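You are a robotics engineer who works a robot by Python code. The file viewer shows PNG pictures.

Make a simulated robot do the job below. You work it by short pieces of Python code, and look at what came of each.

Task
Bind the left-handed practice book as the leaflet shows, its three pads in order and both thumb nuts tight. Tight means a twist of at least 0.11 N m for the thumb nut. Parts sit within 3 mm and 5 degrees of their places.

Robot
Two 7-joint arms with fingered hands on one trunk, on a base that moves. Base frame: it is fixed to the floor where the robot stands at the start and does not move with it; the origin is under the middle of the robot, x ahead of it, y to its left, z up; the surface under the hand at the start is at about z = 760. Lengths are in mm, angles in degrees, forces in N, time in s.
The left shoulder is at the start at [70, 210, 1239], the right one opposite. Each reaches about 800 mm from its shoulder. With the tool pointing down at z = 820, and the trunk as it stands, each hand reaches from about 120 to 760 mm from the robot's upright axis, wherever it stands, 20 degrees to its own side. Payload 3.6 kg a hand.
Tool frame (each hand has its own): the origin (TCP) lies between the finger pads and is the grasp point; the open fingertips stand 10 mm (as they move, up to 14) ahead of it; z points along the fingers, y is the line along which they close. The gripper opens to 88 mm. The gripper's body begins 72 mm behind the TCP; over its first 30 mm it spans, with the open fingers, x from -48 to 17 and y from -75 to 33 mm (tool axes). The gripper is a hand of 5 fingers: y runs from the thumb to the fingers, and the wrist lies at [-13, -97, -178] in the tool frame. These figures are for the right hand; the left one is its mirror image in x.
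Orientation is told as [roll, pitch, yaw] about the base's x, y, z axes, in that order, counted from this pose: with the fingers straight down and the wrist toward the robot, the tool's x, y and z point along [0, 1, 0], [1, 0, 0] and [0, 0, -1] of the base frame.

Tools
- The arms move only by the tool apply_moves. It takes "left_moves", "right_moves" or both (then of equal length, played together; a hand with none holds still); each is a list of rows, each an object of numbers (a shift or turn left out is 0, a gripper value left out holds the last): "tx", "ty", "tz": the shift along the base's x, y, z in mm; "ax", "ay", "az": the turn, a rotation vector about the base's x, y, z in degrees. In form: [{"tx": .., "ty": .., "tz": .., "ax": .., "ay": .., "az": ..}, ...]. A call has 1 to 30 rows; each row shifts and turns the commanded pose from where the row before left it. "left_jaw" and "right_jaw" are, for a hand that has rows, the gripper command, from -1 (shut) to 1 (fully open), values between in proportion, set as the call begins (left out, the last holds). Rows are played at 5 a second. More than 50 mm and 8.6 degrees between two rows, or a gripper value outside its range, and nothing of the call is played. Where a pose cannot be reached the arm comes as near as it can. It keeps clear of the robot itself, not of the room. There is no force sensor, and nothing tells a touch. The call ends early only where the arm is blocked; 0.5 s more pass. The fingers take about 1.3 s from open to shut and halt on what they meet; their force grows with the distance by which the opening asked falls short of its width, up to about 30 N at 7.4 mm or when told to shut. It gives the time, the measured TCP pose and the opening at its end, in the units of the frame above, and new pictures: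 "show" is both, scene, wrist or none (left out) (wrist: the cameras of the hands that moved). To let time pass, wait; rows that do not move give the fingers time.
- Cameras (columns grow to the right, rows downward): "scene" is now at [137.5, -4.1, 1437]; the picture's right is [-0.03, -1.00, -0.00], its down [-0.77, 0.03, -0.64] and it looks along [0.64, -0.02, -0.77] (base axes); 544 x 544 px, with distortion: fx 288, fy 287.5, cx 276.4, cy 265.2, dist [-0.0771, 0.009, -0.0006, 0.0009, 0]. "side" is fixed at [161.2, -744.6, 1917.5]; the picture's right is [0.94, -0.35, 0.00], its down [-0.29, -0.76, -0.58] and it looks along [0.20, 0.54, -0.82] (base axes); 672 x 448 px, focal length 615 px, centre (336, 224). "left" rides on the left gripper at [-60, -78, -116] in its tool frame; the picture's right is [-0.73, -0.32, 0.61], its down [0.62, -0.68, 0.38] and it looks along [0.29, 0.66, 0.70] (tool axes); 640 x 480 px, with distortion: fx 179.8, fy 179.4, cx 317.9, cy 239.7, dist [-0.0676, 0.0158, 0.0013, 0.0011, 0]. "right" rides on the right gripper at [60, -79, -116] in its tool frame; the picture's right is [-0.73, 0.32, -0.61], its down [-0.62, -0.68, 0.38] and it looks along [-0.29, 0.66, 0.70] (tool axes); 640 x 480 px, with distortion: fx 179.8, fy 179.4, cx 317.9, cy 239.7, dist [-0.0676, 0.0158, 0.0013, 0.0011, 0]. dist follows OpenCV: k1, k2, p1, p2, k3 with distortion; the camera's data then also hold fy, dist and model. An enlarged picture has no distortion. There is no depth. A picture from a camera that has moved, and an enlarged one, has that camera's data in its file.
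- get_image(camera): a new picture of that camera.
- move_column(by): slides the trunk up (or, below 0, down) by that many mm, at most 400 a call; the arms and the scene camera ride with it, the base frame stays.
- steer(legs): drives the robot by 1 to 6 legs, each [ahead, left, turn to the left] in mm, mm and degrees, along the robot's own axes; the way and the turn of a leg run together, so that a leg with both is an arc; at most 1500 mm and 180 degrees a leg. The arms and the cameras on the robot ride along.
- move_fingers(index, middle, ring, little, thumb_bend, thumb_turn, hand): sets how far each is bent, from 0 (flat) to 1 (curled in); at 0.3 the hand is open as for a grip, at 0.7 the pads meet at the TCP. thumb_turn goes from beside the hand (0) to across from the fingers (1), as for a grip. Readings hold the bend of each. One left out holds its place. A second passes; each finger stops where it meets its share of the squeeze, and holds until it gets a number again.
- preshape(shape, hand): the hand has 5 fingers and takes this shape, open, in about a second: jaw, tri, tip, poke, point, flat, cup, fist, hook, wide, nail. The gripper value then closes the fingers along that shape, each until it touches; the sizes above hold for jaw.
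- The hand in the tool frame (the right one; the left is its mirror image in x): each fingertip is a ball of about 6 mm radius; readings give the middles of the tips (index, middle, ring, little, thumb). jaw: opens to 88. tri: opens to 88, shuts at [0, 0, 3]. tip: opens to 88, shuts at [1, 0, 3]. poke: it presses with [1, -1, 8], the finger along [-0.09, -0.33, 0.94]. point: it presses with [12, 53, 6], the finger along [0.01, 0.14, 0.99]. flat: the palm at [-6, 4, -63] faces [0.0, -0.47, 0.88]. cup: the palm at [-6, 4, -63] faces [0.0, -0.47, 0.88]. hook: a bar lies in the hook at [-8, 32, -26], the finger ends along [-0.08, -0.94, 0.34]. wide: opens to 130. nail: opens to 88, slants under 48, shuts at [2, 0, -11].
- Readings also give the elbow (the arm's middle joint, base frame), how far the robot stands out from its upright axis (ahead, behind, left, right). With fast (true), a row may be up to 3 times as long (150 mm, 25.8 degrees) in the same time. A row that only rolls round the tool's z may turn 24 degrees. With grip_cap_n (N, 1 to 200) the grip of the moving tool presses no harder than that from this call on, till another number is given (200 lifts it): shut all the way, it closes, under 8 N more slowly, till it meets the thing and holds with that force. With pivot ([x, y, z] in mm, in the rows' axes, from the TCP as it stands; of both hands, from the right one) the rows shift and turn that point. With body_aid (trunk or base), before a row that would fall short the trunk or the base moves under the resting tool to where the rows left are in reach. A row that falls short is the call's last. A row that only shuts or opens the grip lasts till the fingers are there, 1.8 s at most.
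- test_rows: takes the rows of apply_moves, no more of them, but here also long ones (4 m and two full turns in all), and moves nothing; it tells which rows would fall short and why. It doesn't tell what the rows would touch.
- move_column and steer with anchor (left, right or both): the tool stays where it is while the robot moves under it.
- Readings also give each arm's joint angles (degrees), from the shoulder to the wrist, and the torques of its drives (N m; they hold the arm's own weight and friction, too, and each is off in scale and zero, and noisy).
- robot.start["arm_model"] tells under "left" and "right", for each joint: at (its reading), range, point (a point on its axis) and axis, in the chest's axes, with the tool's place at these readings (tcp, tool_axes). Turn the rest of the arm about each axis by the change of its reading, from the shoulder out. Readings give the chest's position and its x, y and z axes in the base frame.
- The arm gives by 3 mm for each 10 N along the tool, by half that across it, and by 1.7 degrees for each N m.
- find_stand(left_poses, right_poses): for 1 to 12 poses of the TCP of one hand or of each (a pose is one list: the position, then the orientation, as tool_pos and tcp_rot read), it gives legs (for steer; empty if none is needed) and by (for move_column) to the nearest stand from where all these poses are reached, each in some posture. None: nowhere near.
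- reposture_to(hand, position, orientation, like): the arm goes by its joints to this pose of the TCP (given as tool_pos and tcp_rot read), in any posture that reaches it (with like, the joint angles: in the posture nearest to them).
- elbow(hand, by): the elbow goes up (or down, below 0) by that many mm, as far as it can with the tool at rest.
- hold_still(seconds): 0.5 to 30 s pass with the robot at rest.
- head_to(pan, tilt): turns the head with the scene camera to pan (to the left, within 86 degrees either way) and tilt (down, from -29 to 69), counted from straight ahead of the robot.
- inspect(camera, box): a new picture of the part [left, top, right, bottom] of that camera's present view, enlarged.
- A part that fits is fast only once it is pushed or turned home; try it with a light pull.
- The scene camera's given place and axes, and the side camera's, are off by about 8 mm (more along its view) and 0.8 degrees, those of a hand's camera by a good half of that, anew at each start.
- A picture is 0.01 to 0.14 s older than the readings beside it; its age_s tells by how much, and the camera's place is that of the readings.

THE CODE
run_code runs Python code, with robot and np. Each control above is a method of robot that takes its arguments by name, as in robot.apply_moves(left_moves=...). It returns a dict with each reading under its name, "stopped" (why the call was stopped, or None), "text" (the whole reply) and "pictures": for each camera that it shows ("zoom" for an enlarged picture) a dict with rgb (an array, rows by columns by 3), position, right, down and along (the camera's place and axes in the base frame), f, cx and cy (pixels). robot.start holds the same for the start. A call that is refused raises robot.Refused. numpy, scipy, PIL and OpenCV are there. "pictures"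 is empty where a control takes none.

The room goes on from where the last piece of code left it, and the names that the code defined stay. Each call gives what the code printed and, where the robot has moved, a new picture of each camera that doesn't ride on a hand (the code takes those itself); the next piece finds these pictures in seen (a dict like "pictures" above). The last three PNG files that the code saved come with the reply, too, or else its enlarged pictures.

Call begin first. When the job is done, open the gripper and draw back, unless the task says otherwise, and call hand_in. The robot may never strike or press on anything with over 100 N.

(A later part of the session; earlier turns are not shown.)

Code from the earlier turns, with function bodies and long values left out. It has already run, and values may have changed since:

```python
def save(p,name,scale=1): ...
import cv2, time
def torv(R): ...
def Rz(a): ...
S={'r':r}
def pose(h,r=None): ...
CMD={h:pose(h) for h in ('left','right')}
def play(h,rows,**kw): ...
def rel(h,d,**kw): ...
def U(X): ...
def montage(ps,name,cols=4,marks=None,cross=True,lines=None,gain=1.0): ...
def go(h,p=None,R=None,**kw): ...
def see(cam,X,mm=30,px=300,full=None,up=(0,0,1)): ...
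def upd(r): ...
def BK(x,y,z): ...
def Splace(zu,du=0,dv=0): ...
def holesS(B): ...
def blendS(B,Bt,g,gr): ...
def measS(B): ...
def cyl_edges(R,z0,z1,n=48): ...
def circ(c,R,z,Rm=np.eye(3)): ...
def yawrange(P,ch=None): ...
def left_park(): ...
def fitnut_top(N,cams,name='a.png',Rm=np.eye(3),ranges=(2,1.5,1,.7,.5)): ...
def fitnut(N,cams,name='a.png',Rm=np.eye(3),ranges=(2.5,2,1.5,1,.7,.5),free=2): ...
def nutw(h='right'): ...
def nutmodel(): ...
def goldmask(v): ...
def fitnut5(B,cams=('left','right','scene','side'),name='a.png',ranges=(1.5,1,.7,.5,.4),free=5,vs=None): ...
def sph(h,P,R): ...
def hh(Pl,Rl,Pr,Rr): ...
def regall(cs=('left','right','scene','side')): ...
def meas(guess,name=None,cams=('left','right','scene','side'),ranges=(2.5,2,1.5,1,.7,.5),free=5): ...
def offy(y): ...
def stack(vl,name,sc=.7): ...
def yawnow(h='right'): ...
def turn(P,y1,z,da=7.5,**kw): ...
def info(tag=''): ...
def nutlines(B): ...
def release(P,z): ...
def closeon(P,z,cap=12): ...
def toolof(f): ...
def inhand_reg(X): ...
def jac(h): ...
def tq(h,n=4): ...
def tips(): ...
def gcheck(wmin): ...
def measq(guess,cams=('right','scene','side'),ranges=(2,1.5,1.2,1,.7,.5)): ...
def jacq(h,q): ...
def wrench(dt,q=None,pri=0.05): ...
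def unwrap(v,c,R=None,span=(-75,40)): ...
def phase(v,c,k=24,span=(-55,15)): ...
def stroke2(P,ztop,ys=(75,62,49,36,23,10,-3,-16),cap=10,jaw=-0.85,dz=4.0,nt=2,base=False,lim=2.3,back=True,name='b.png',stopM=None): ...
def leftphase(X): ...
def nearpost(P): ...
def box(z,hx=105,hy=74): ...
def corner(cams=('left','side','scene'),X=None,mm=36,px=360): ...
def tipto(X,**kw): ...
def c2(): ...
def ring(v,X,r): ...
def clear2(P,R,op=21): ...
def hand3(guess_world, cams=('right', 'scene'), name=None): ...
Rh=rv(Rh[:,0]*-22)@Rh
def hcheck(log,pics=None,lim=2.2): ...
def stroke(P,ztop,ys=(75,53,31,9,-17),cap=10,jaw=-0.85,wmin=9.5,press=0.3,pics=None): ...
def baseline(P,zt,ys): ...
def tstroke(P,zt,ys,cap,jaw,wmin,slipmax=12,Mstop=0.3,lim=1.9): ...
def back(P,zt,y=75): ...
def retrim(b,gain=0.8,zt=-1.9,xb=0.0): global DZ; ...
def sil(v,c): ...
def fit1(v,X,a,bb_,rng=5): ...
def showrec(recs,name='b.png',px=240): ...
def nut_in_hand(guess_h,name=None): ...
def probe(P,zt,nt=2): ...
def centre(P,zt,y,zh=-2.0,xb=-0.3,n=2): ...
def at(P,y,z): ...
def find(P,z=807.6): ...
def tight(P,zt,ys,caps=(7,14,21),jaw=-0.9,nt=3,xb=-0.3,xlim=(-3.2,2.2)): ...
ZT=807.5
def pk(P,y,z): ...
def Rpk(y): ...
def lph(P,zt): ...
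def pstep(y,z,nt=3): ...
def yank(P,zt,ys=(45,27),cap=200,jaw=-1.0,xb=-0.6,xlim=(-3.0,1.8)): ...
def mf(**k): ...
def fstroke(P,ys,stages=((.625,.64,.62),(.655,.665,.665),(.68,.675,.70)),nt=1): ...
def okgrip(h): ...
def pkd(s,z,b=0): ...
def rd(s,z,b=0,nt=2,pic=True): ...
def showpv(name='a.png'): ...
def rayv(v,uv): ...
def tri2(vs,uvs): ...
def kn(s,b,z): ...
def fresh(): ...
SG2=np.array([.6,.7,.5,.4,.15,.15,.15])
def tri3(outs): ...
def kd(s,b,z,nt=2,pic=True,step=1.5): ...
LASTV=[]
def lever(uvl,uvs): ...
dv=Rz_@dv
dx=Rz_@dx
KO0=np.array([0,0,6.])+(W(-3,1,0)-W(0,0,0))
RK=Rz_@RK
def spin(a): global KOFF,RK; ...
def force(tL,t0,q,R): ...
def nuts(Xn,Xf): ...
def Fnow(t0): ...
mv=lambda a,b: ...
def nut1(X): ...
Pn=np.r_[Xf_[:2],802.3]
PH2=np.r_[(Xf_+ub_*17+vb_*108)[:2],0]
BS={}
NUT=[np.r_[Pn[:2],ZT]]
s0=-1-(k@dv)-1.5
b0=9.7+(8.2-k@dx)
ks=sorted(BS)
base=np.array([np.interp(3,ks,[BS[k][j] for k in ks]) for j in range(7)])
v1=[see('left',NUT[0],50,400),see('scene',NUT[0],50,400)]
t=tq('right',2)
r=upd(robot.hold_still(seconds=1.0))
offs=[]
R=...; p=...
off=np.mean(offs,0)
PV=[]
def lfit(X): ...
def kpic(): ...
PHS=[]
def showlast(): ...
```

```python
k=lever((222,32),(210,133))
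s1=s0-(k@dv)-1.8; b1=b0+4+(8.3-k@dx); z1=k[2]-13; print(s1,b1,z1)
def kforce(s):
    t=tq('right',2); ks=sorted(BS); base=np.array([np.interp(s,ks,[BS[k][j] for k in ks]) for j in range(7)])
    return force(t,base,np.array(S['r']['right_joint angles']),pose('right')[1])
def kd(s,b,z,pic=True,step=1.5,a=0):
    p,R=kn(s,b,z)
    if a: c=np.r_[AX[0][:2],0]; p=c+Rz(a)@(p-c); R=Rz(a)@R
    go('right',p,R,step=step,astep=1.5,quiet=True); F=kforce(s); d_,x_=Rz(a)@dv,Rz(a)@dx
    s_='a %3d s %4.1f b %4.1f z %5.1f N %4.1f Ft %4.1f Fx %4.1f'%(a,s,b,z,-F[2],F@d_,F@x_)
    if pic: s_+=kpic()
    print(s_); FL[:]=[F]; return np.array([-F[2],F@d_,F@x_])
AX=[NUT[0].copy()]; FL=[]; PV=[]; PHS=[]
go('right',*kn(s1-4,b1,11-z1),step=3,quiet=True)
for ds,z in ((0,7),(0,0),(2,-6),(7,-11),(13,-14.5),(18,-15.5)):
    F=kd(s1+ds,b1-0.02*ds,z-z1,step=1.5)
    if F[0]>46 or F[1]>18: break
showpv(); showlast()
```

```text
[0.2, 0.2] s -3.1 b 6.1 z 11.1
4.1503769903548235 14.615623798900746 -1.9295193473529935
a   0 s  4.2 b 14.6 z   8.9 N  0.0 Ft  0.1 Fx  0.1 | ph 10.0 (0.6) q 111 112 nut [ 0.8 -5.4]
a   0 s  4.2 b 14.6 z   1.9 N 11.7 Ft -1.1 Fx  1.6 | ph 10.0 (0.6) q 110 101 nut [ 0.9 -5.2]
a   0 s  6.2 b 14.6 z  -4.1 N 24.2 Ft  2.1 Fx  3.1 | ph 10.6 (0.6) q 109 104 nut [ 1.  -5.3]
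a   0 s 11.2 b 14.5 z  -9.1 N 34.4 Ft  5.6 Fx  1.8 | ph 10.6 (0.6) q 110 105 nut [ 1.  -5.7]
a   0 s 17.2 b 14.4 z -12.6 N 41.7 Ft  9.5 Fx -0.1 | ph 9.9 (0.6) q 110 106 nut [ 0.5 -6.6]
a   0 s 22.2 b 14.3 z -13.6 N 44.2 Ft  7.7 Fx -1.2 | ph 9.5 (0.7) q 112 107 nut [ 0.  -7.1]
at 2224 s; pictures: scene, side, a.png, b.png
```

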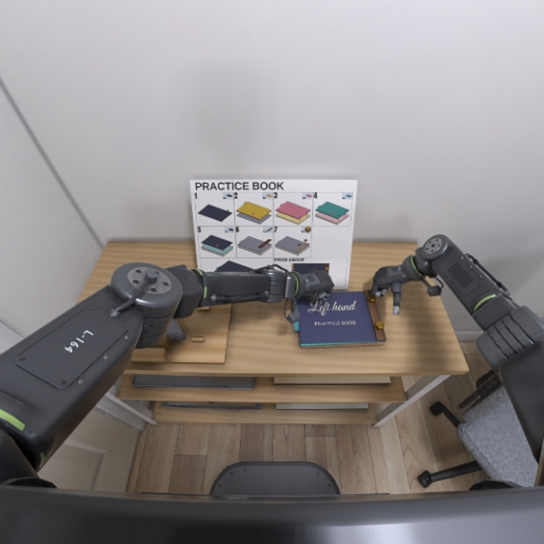

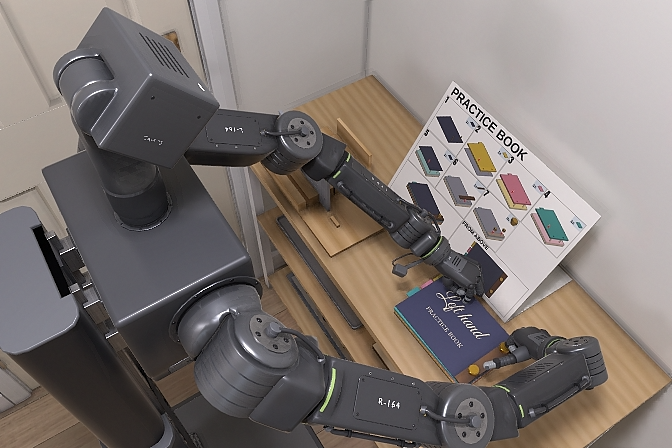

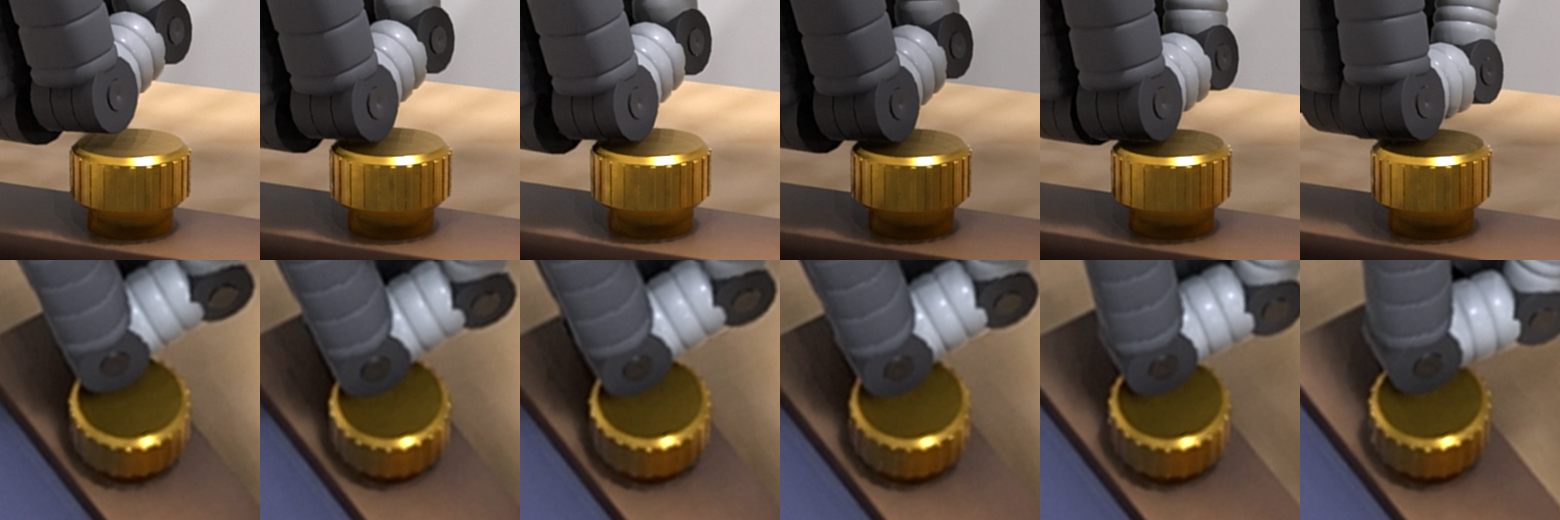

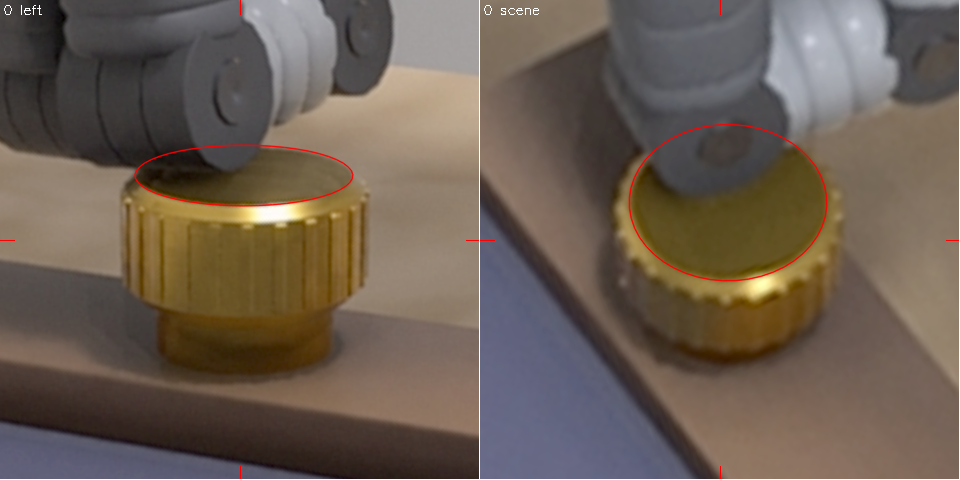

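```python
go('right',*kn(s1+8,b1,-8-z1),step=1.5,quiet=True); go('right',*kn(s1+4,b1,16-z1),step=2.5,quiet=True); go('right',*kn(s1,b1,50),step=8,quiet=True)
play('right',[dict(tx=0)]*2,grip_cap_n=200)
upd(robot.preshape(shape='tri',hand='right')) if False else None
upd(robot.preshape(shape='fist',hand='right')); upd(robot.hold_still(seconds=1.0))
for i in range(3): r=upd(robot.move_fingers(hand='right',thumb_turn=0.0,thumb_bend=0.3))
print(r['right_fingertips'],r['right_bend'])
go('right',*kn(s1-4,b1,20),step=6,quiet=True); go('right',*kn(s1-4,b1,12-z1),step=3,quiet=True)
PV=[]; F=kd(s1+1.5,b1,10.5-z1); showlast()
```

```text
[[5.6, -4.4, -47.1], [-7.9, -6.3, -47.5], [-19.4, -8.2, -51.4], [-31.0, -7.9, -55.9], [91.1, -23.4, -67.1]] [1.0, 1.0, 1.0, 1.0, 0.3, 0.01]
a   0 s  5.7 b 14.6 z  12.4 N  0.1 Ft  0.1 Fx  0.2 | ph 11.1 (0.2) q 98 107 nut [ 0.5 -7.4]
at 2242 s; pictures: scene, side, b.png
```

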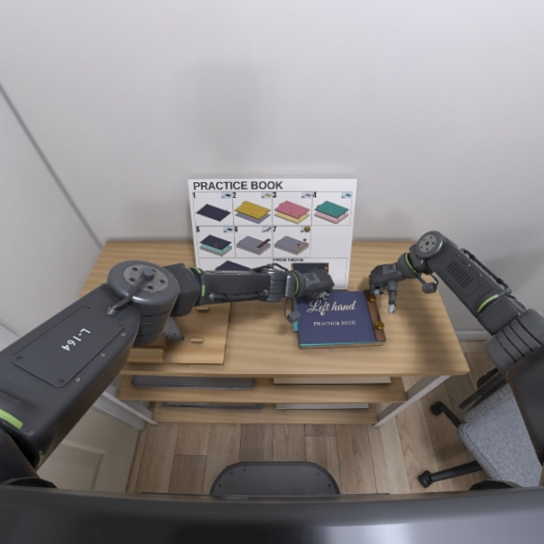

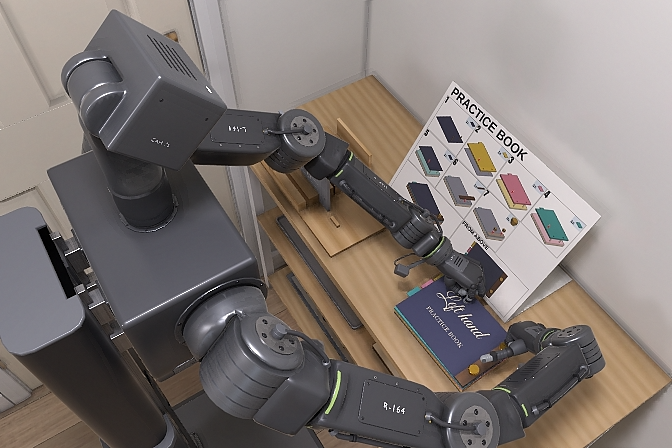

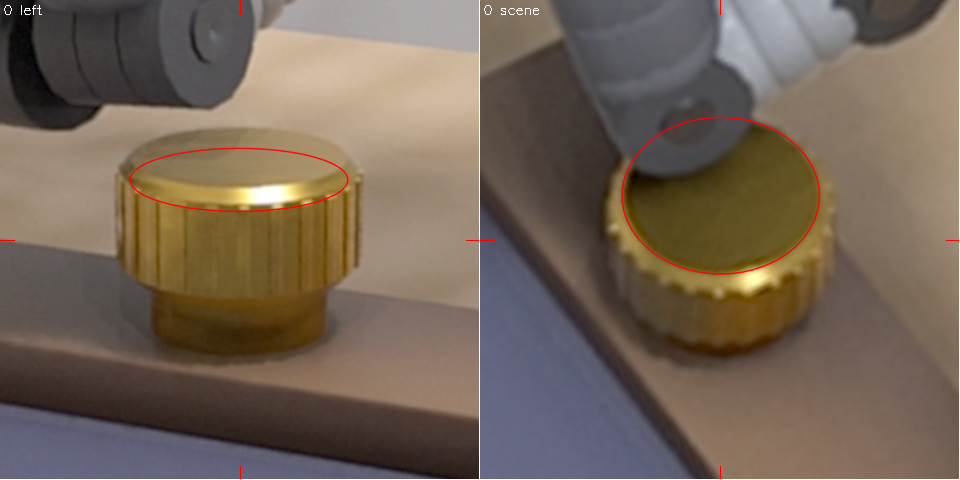

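```python
def lfit(X):
    vl=see('left',X-[0,0,6],40,480); q,bl=fit1(vl,X,vl['right'],vl['down'],rng=4)
    if q<104:
        for d in (-1.8,1.8):
            q2,b2=fit1(vl,bl[0]+vl['down']*d,vl['right'],vl['down'],rng=0.25)
            if q2>q+3: q,bl=q2,b2; break
    return vl,q,bl
vl=LASTV[0]; q,bl=fit1(vl,LASTV[1][0]-vl['down']*1.8,vl['right'],vl['down'],rng=0.25); print(q); LASTV[1]=bl
k=lever((210,35),(210,122))
s2=s1+1.5-(k@dv)-1.8; b2_=b1+(8.2-k@dx); print(s2,b2_)
AX=[NUT[0].copy()]; PV=[]; PHS=[]
go('right',*kn(s2-4,b2_,11-z1),step=3,quiet=True)
for ds,z in ((0,7),(0,0),(2,-6),(7,-11),(13,-14.5),(18,-15.5),(21,-15.5)):
    F=kd(s2+ds,b2_-0.02*ds,z-z1,step=1.5,pic=ds>0)
    if F[0]>46 or F[1]>17.5: break
sP,bP,zP=s2+ds,b2_-0.02*ds,z-z1
showpv(); showlast()
```

```text
110.11
[0.0, 0.0] s -2.6 b 7.7 z 9.9
6.464965296616772 15.138982491190756
a   0 s  6.5 b 15.1 z   8.9 N -0.2 Ft  0.4 Fx  0.3
a   0 s  6.5 b 15.1 z   1.9 N 12.7 Ft -0.3 Fx  1.9
a   0 s  8.5 b 15.1 z  -4.1 N 23.2 Ft  1.5 Fx  3.4 | ph 9.6 (0.7) q 111 96 nut [ 0.9 -7.2]
a   0 s 13.5 b 15.0 z  -9.1 N 35.9 Ft  6.6 Fx  3.0 | ph 9.4 (0.7) q 106 102 nut [ 0.9 -7.8]
a   0 s 19.5 b 14.9 z -12.6 N 43.5 Ft 11.3 Fx  0.8 | ph 9.3 (0.7) q 107 99 nut [ 0.6 -9. ]
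a   0 s 24.5 b 14.8 z -13.6 N 45.8 Ft 13.7 Fx -0.1 | ph 8.5 (0.7) q 107 100 nut [  0.2 -10.1]
a   0 s 27.5 b 14.7 z -13.6 N 43.7 Ft 14.3 Fx -0.4 | ph 7.6 (0.6) q 107 102 nut [ -0.6 -11.6]
at 2259 s; pictures: scene, side, a.png, b.png
```

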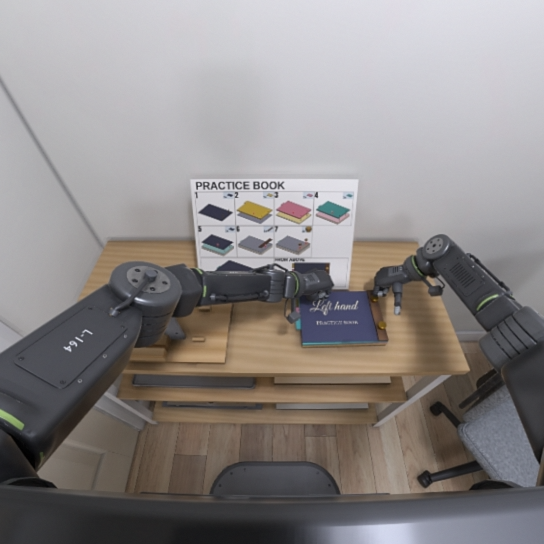

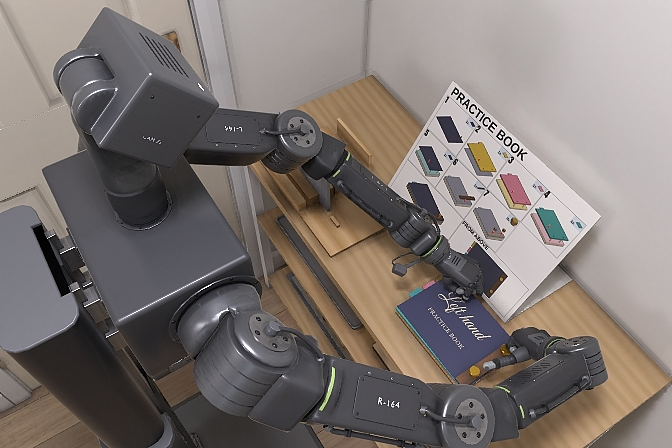

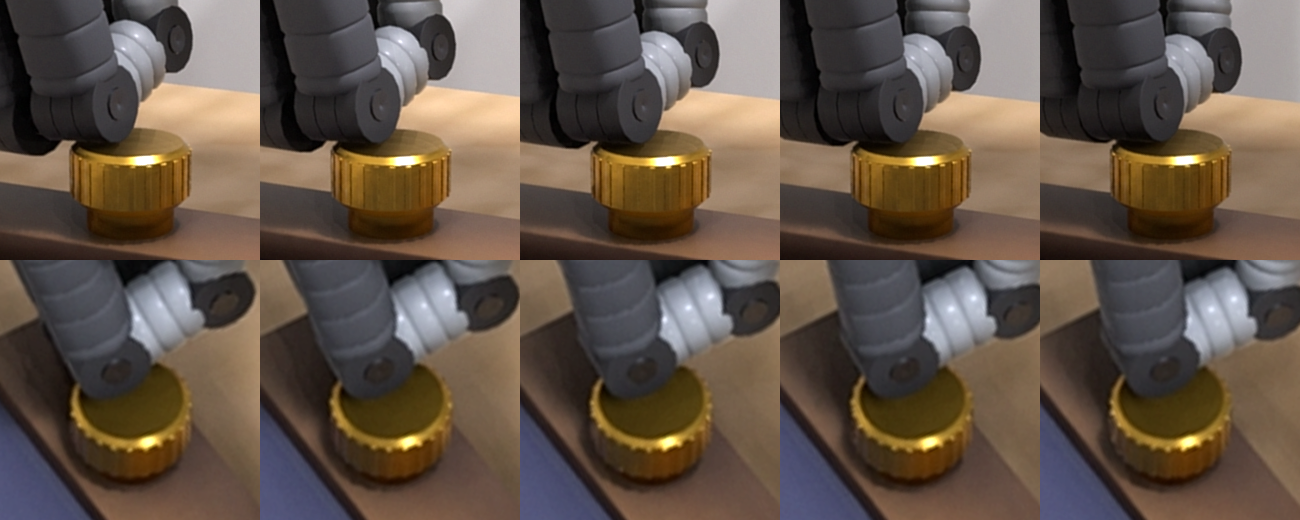

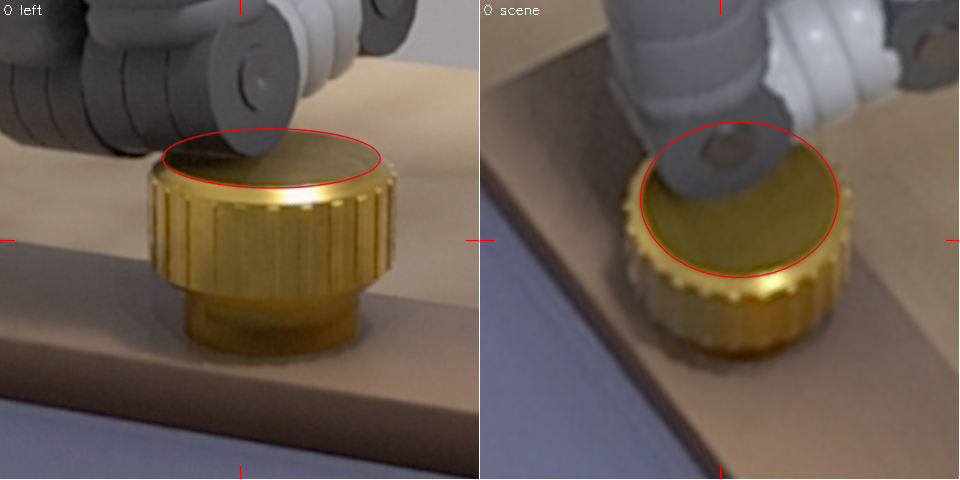

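```python
k=lever((259,76),(249,148))
F=kd(sP-9,bP,zP+3,pic=False)
def lforce(t,t0):
    J=jacq('left',S['r']['left_joint angles'])[:3]; return U(np.linalg.lstsq(J.T/SG2[:,None],(t-t0)/SG2,rcond=None)[0])
tl1=tq('left',2); print('pose',U(pose('left')[0]).round(1),S['r']['left_fingertips'][0])
go('left',PH2+[0,0,803],Rh,step=2.5,quiet=True); go('left',PH2+[0,0,799],Rh,step=2,quiet=True); tl0=tq('left',3); print('before',lforce(tl1,tl0).round(1),U(pose('left')[0]-CMD['left'][0]).round(1))
fresh(); X=PH2+[0,0,790]; montage([see('side',X,60,400),see('scene',X,60,400),see('left',X,60,400)],'a.png',gain=1.4)
```

```text
[0.0, 0.0] s -0.8 b 7.6 z 6.2
a   0 s 18.5 b 14.7 z -10.6 N 37.9 Ft  6.0 Fx -0.5
pose [ 557.5 -399.1  794. ] [-3.0, -4.5, 0.4]
before [ 0.8 -0.3 -4.5] [2.4 0.2 4.2]
at 2268 s; pictures: scene, side, a.png
```

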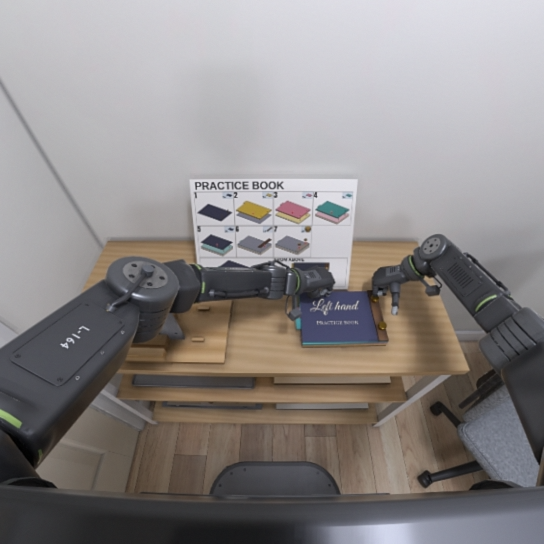

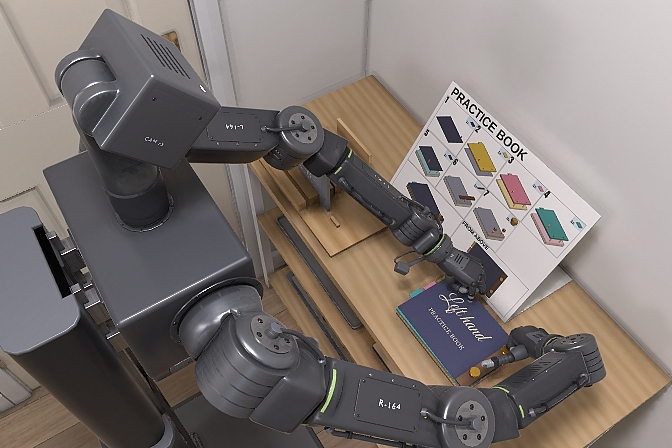

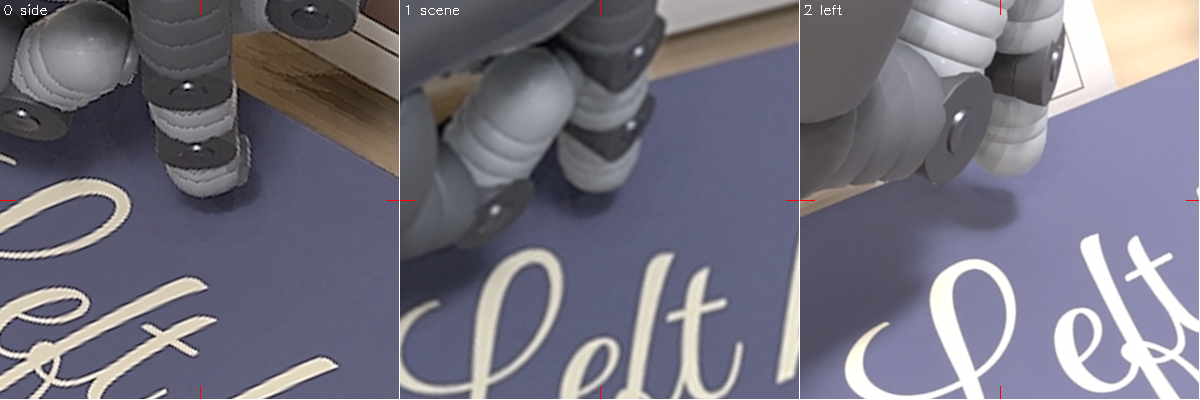

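```python
play('left',[dict(tx=0)],grip_cap_n=200)
for z in (790,786,783,780,777,775):
    go('left',PH2+[0,0,z],Rh,step=2,quiet=True); f=lforce(tq('left',2),tl0); print(z,f.round(1),S['r']['left_fingertips'][0])
    if f[2]<-20: break
zL=z
fresh(); X=PH2+[0,0,790]; montage([see('side',X,60,400),see('scene',X,60,400),see('left',X,60,400)],'a.png',gain=1.4)
```

```text
790 [ 0.5 -0.4 -0.5] [-1.2, 0.5, 2.2]
786 [ 0.5 -1.8 -7.7] [-1.7, 0.2, 3.0]
783 [  3.5  -3.7 -15.9] [-2.2, 1.0, 3.1]
780 [  1.2  -1.4 -22.5] [-3.2, -0.7, 2.0]
at 2277 s; pictures: scene, side, a.png
```

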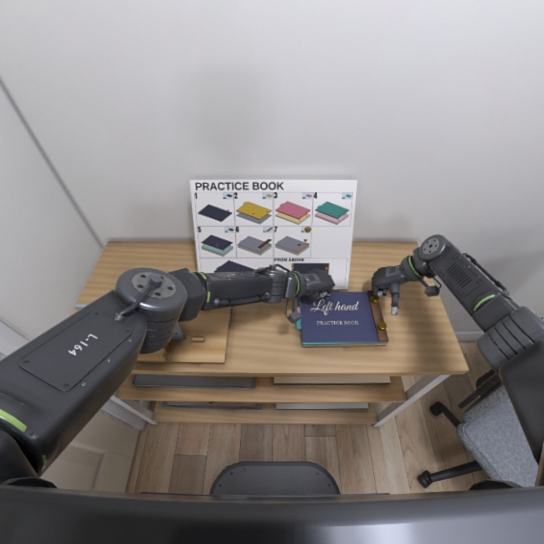

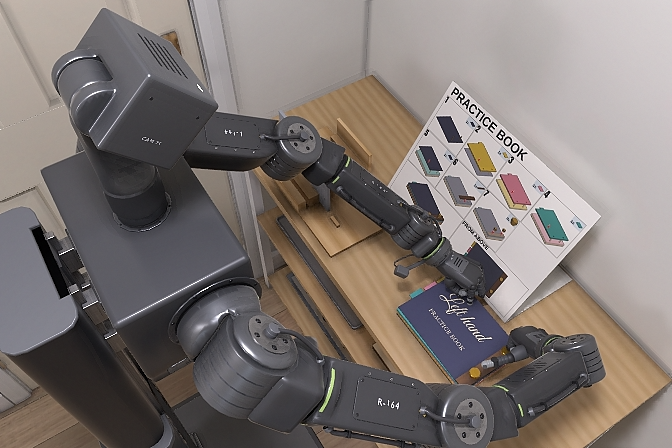

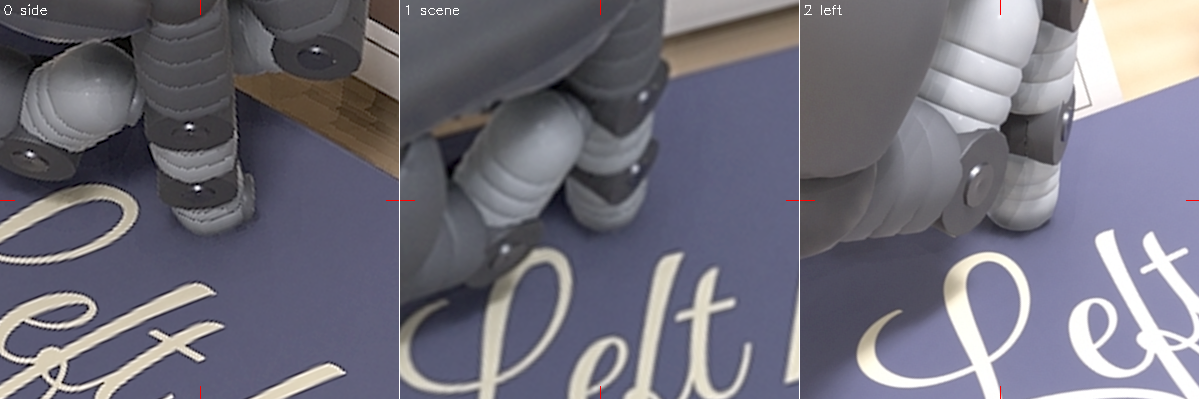

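```python
PV=[]; PHS=[]
F=kd(sP-3,bP,zP+0.5)
go('left',PH2+[0,0,zL]-dv*6,Rh,step=1.5,quiet=True); print('left',lforce(tq('left',2),tl0).round(1),S['r']['left_fingertips'][0])
for s in (sP,sP+2.5,sP+4.5,sP+6.5):
    F=kd(s,bP,zP+0.3,step=1)
    if F[1]>18: break
sQ=s; print('left',lforce(tq('left',2),tl0).round(1))
showpv(); showlast()
```

```text
a   0 s 24.5 b 14.7 z -13.1 N 42.7 Ft  9.2 Fx -0.9 | ph 7.2 (0.7) q 105 98 nut [ -2.6 -15.7]
left [  4.2   3.2 -21.6] [-2.5, -0.3, 1.8]
a   0 s 27.5 b 14.7 z -13.3 N 43.9 Ft 11.5 Fx  1.3 | ph 6.3 (0.7) q 110 102 nut [ -3.1 -16.2]
a   0 s 30.0 b 14.7 z -13.3 N 44.3 Ft 12.8 Fx -0.2 | ph 6.4 (0.7) q 107 98 nut [ -3.3 -16.5]
a   0 s 32.0 b 14.7 z -13.3 N 43.8 Ft 14.6 Fx  0.5 | ph 5.3 (0.7) q 108 107 nut [ -3.6 -16.9]
a   0 s 34.0 b 14.7 z -13.3 N 43.9 Ft 15.4 Fx  0.5 | ph 5.4 (0.7) q 108 106 nut [ -3.8 -17.5]
left [  4.5   5.1 -20.6]
at 2290 s; pictures: scene, side, a.png, b.png
```

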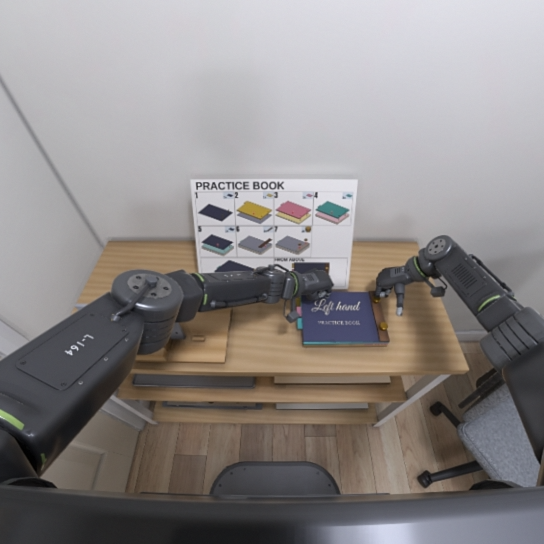

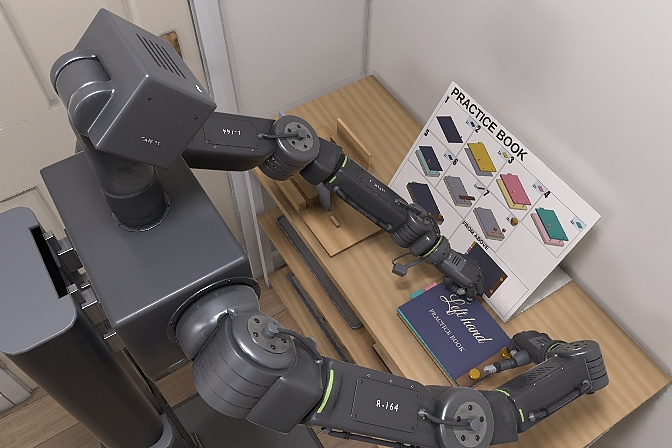

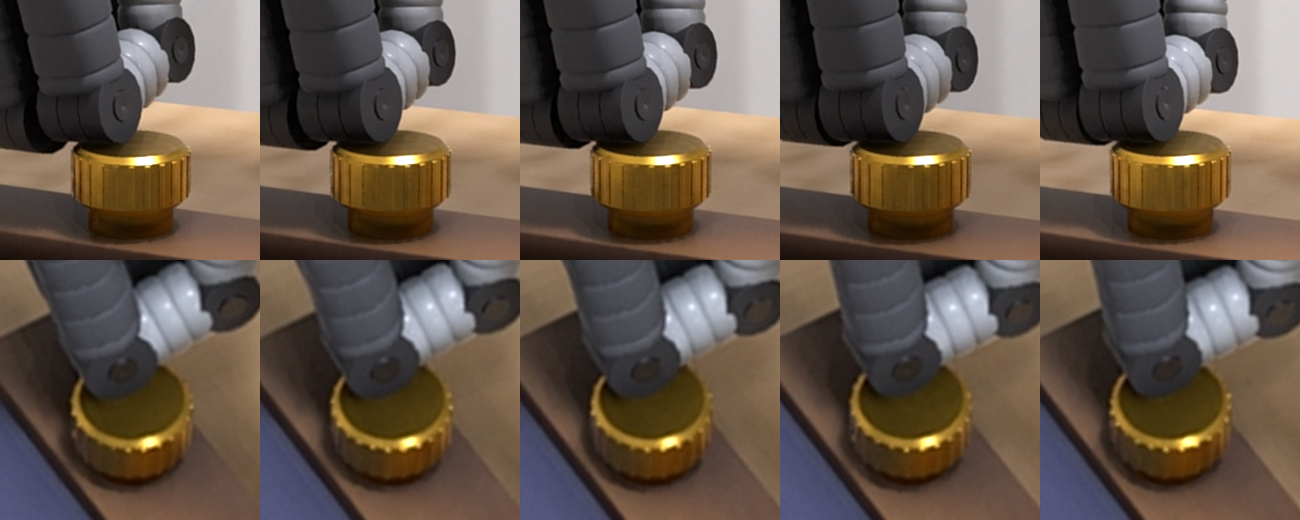

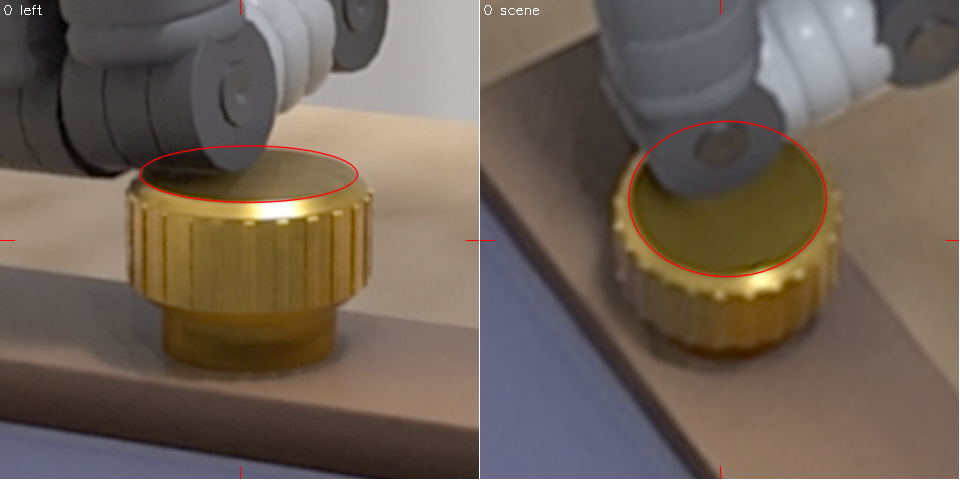

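```python
k=lever((236,94),(243,148))
PV=[]
for s in (sQ+2.5,sQ+4.5,sQ+6.5,sQ+8):
    F=kd(s,bP,zP+0.3,step=1)
    if F[1]>19.3: break
sQ=s
AX=[NUT[0].copy()]
for a in (-3,-6,-9,-12):
    F=kd(sQ,bP,zP+0.3,a=a)
    if F[0]<33: break
PV=PV[-6:]; showpv(); showlast()
```

```text
[0.2, 0.2] s -0.3 b 7.9 z 5.8
a   0 s 36.5 b 14.7 z -13.3 N 43.9 Ft 17.1 Fx  1.2 | ph 5.2 (0.7) q 107 106 nut [ -3.8 -17.7]
a   0 s 38.5 b 14.7 z -13.3 N 43.2 Ft 19.3 Fx -1.3 | ph 5.3 (0.7) q 105 107 nut [ -3.9 -17.8]
a  -3 s 38.5 b 14.7 z -13.3 N 42.9 Ft 19.1 Fx -2.4 | ph 4.4 (0.7) q 107 107 nut [ -4.  -17.8]
a  -6 s 38.5 b 14.7 z -13.3 N 42.3 Ft 19.3 Fx -3.5 | ph 3.6 (0.7) q 108 106 nut [ -4.  -17.9]
a  -9 s 38.5 b 14.7 z -13.3 N 42.5 Ft 18.9 Fx -2.9 | ph 3.4 (0.7) q 107 112 nut [ -4.1 -18. ]
a -12 s 38.5 b 14.7 z -13.3 N 41.4 Ft 20.3 Fx -2.5 | ph 2.9 (0.7) q 106 107 nut [ -4.2 -17.9]
at 2301 s; pictures: scene, side, a.png, b.png
```

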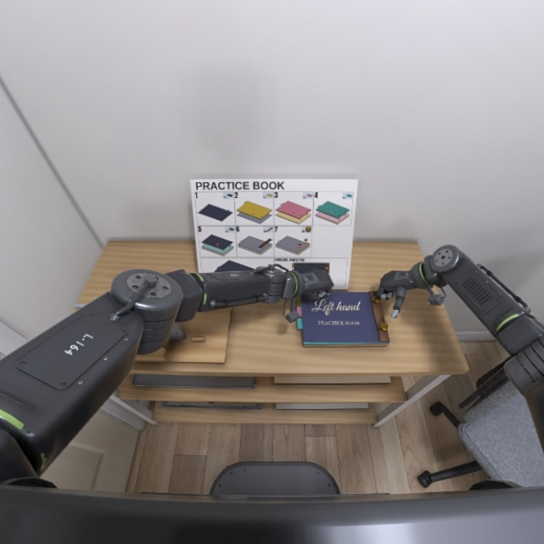

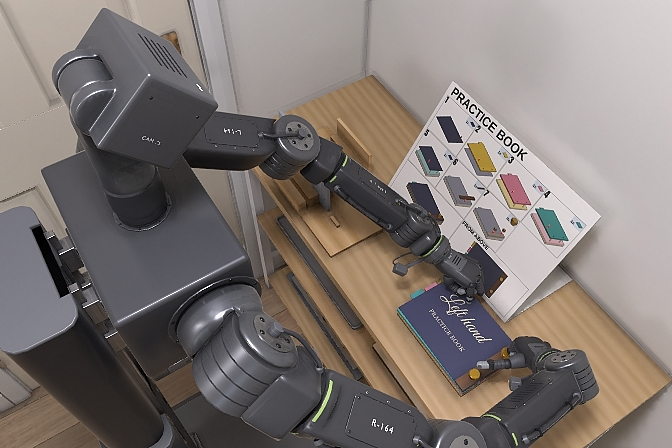

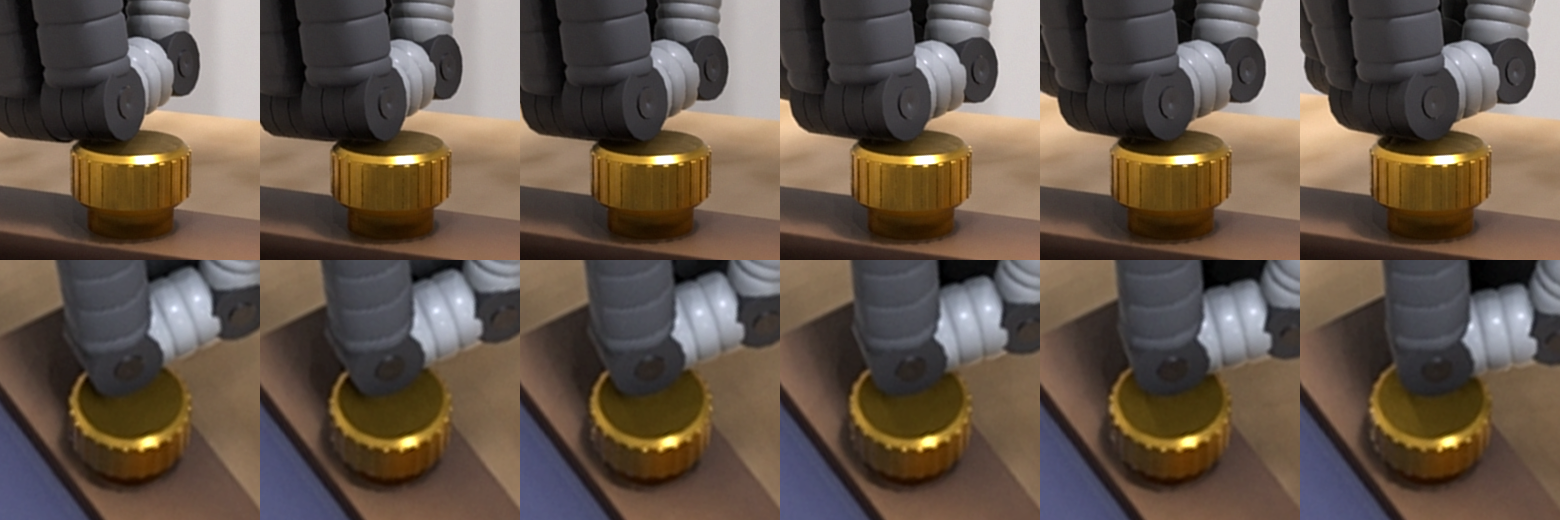

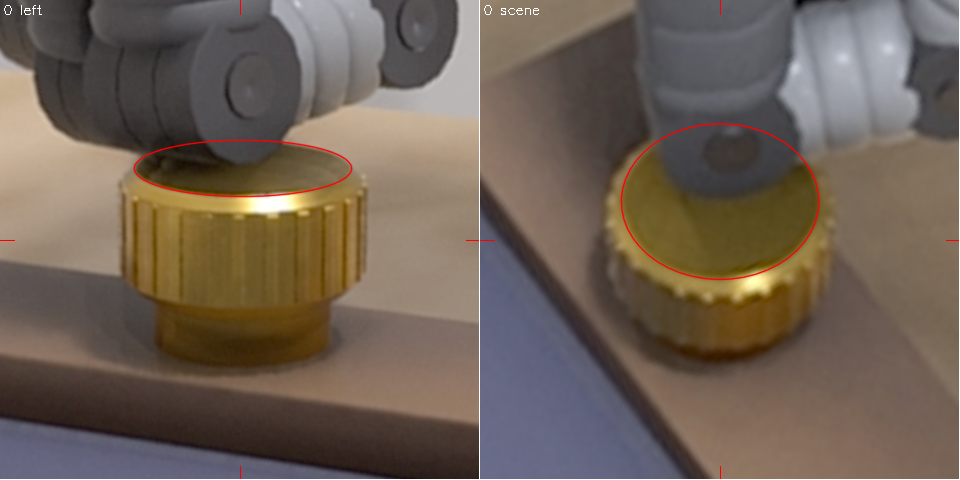

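```python
RKs=RK.copy(); RK=Rz(-12)@RKs; k=lever((250,85),(253,151)); RK=RKs
tL=tq('right',4); qL=np.array(S['r']['right_joint angles']); pL,RL=pose('right')
F=kd(sQ-14,bP,zP+4,a=-12,pic=False); F=kd(sQ-18,bP,18,a=-12,step=2.5,pic=False)
pN,RN=pose('right'); off=pN-CMD['right'][0]; Rr_=CMD['right'][1]
tgt=pL-off+[0,0,10]
go('right',tgt-dv*1,Rz(3)@Rr_,step=3,astep=3,quiet=True); go('right',tgt,Rr_,step=3,astep=3,quiet=True); t0=tq('right',4)
F=force(tL,t0,qL,RL); print('N %.1f Ft %.1f Fx %.1f'%(-F[2],F@dv,F@dx),'twist %.3f'%(np.cross(k/1000,F)[2]),U(pose('right')[0]-pL).round(1))
print(kpic())
```

```text
[0.1, 0.1] s 2.7 b 7.0 z 5.9
a -12 s 24.5 b 14.7 z  -9.6 N 34.9 Ft  6.8 Fx  0.3
a -12 s 20.5 b 14.7 z  18.0 N  0.7 Ft  0.0 Fx  0.5
N 40.8 Ft 18.7 Fx -7.3 twist -0.151 [0.8 0.3 9.1]
 | ph 3.6 (0.7) q 109 112 nut [ -3.8 -17.6]
at 2314 s; pictures: scene, side, 9232_zoom.png, 9234_zoom.png, 9236_zoom.png
```

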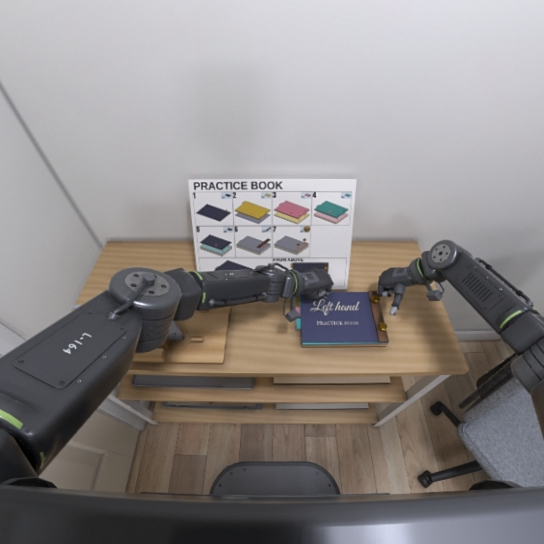

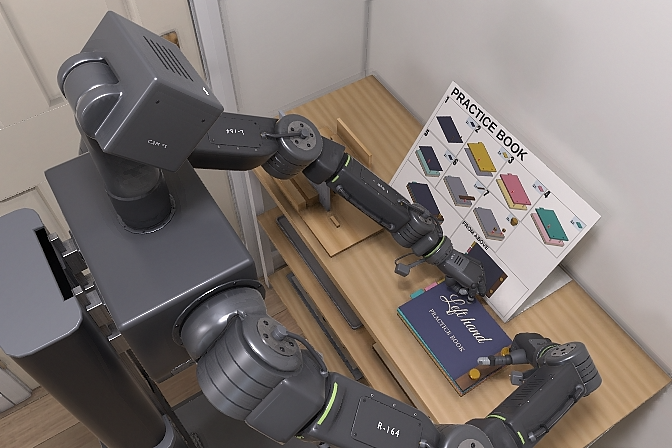

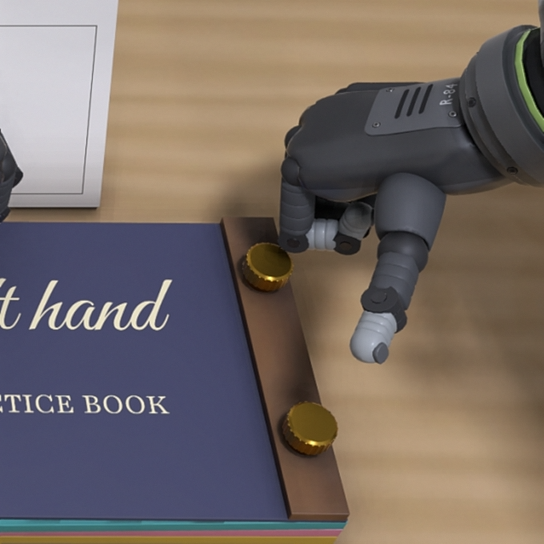

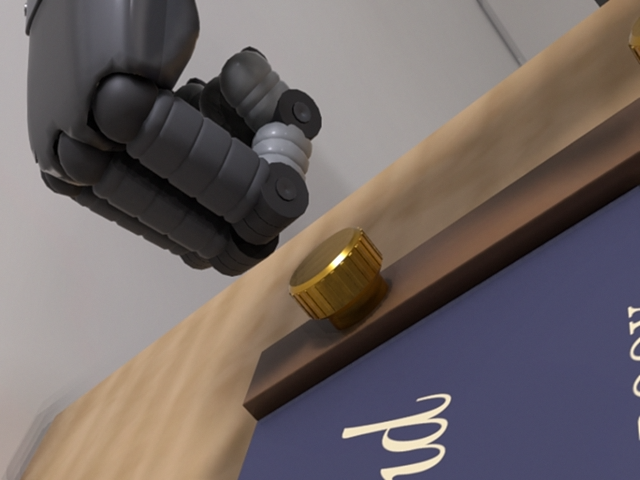

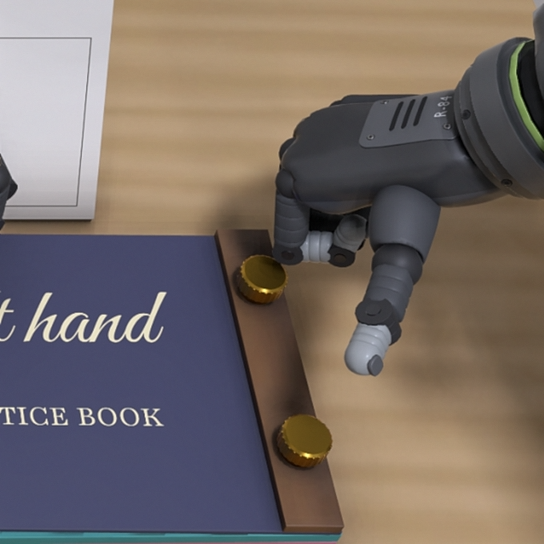

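```python
rel('right',[0,0,30],step=8,quiet=True)
go('left',PH2+[0,0,zL],Rh,step=2,quiet=True); go('left',PH2+[0,0,800],Rh,step=2.5,quiet=True); go('left',PH2+[0,0,815],Rh,step=5,quiet=True)
upd(robot.hold_still(seconds=0.5)); fresh(); regall(('scene',))
Xf_=nut1(NUT[0]); Xn_=nut1(Xf_+mv(-80,0)); print('ang %.1f'%np.degrees(np.arctan2(*(U(Xf_-Xn_)[[1,0]]))),np.linalg.norm(Xf_-Xn_))
PnF=Pn.copy(); dP=NUT[0]-np.r_[PnF[:2],ZT]
PH3=np.r_[(Xn_-dv*118)[:2],0]; print(U(PH3))
upd(robot.preshape(shape='poke',hand='left'))
go('left',PH3+[0,0,815],Rh,step=12,quiet=True); go('left',PH3+[0,0,803],Rh,step=5,quiet=True); go('left',PH3+[0,0,799],Rh,step=2,quiet=True); tl0=tq('left',3)
for z in (790,786,783,780,777):
    go('left',PH3+[0,0,z],Rh,step=2,quiet=True); f=lforce(tq('left',2),tl0); print(z,f.round(1),S['r']['left_fingertips'][0])
    if f[2]<-18: break
zL=z
fresh(); regall(('scene',)); Xn_=nut1(Xn_); Pn=np.r_[Xn_[:2],802.3]; NUT=[Xn_.copy()]
# offsets that gave s=-1.8, b=8.2 on the far nut (nut was then at +0.5,-7.4 from the reference)
d_=mv(0.5,-7.4); s3=s2-d_@dv; b3=b2_-d_@dx; print(s3,b3)
go('right',*kn(s3-8,b3,48),step=15,astep=4); go('right',*kn(s3-8,b3,18),step=6,quiet=True)
BS={}
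for s in (-6,0,8,16):
    go('right',*kn(s,b3,17),step=3,quiet=True); BS[s]=tq('right',3)
go('right',*kn(s3-4,b3,14),step=4,quiet=True); fresh(); regall(('scene',))
PV=[]; F=kd(s3,b3,12); showlast()
```

```text
116 [ 542.  -528.7  807.5]
119 [ 461.7 -528.6  807.5]
ang -0.0 80.34700422541795
[ 498.14 -416.37    0.  ]
790 [-0.1  0.1 -0.3] [-1.6, 0.1, 2.9]
786 [ 0.8 -0.4 -6.3] [-1.6, 0.1, 2.9]
783 [  2.   -1.2 -13.1] [-2.4, -0.3, 1.2]
780 [  2.8  -4.2 -20.5] [-1.9, 1.5, 2.9]
115 [ 461.8 -528.8  807.5]
-0.4183444267798917 12.376728474668566
right pos [570.2, -435.2, 826.6] rpy [6.2, 5.0, 84.1] w 75.5 q [33.0, 52.9, -47.6, 82.7, 91.5, -65.6, -59.4] elb [337.6, -646.0, 1078.3] t 2338.2 
a   0 s -0.4 b 12.4 z  12.0 N -0.1 Ft -0.0 Fx  0.2 | ph 14.7 (0.7) q 109 109 nut [ 0.3 -0.1]
at 2355 s; pictures: scene, side, b.png
```

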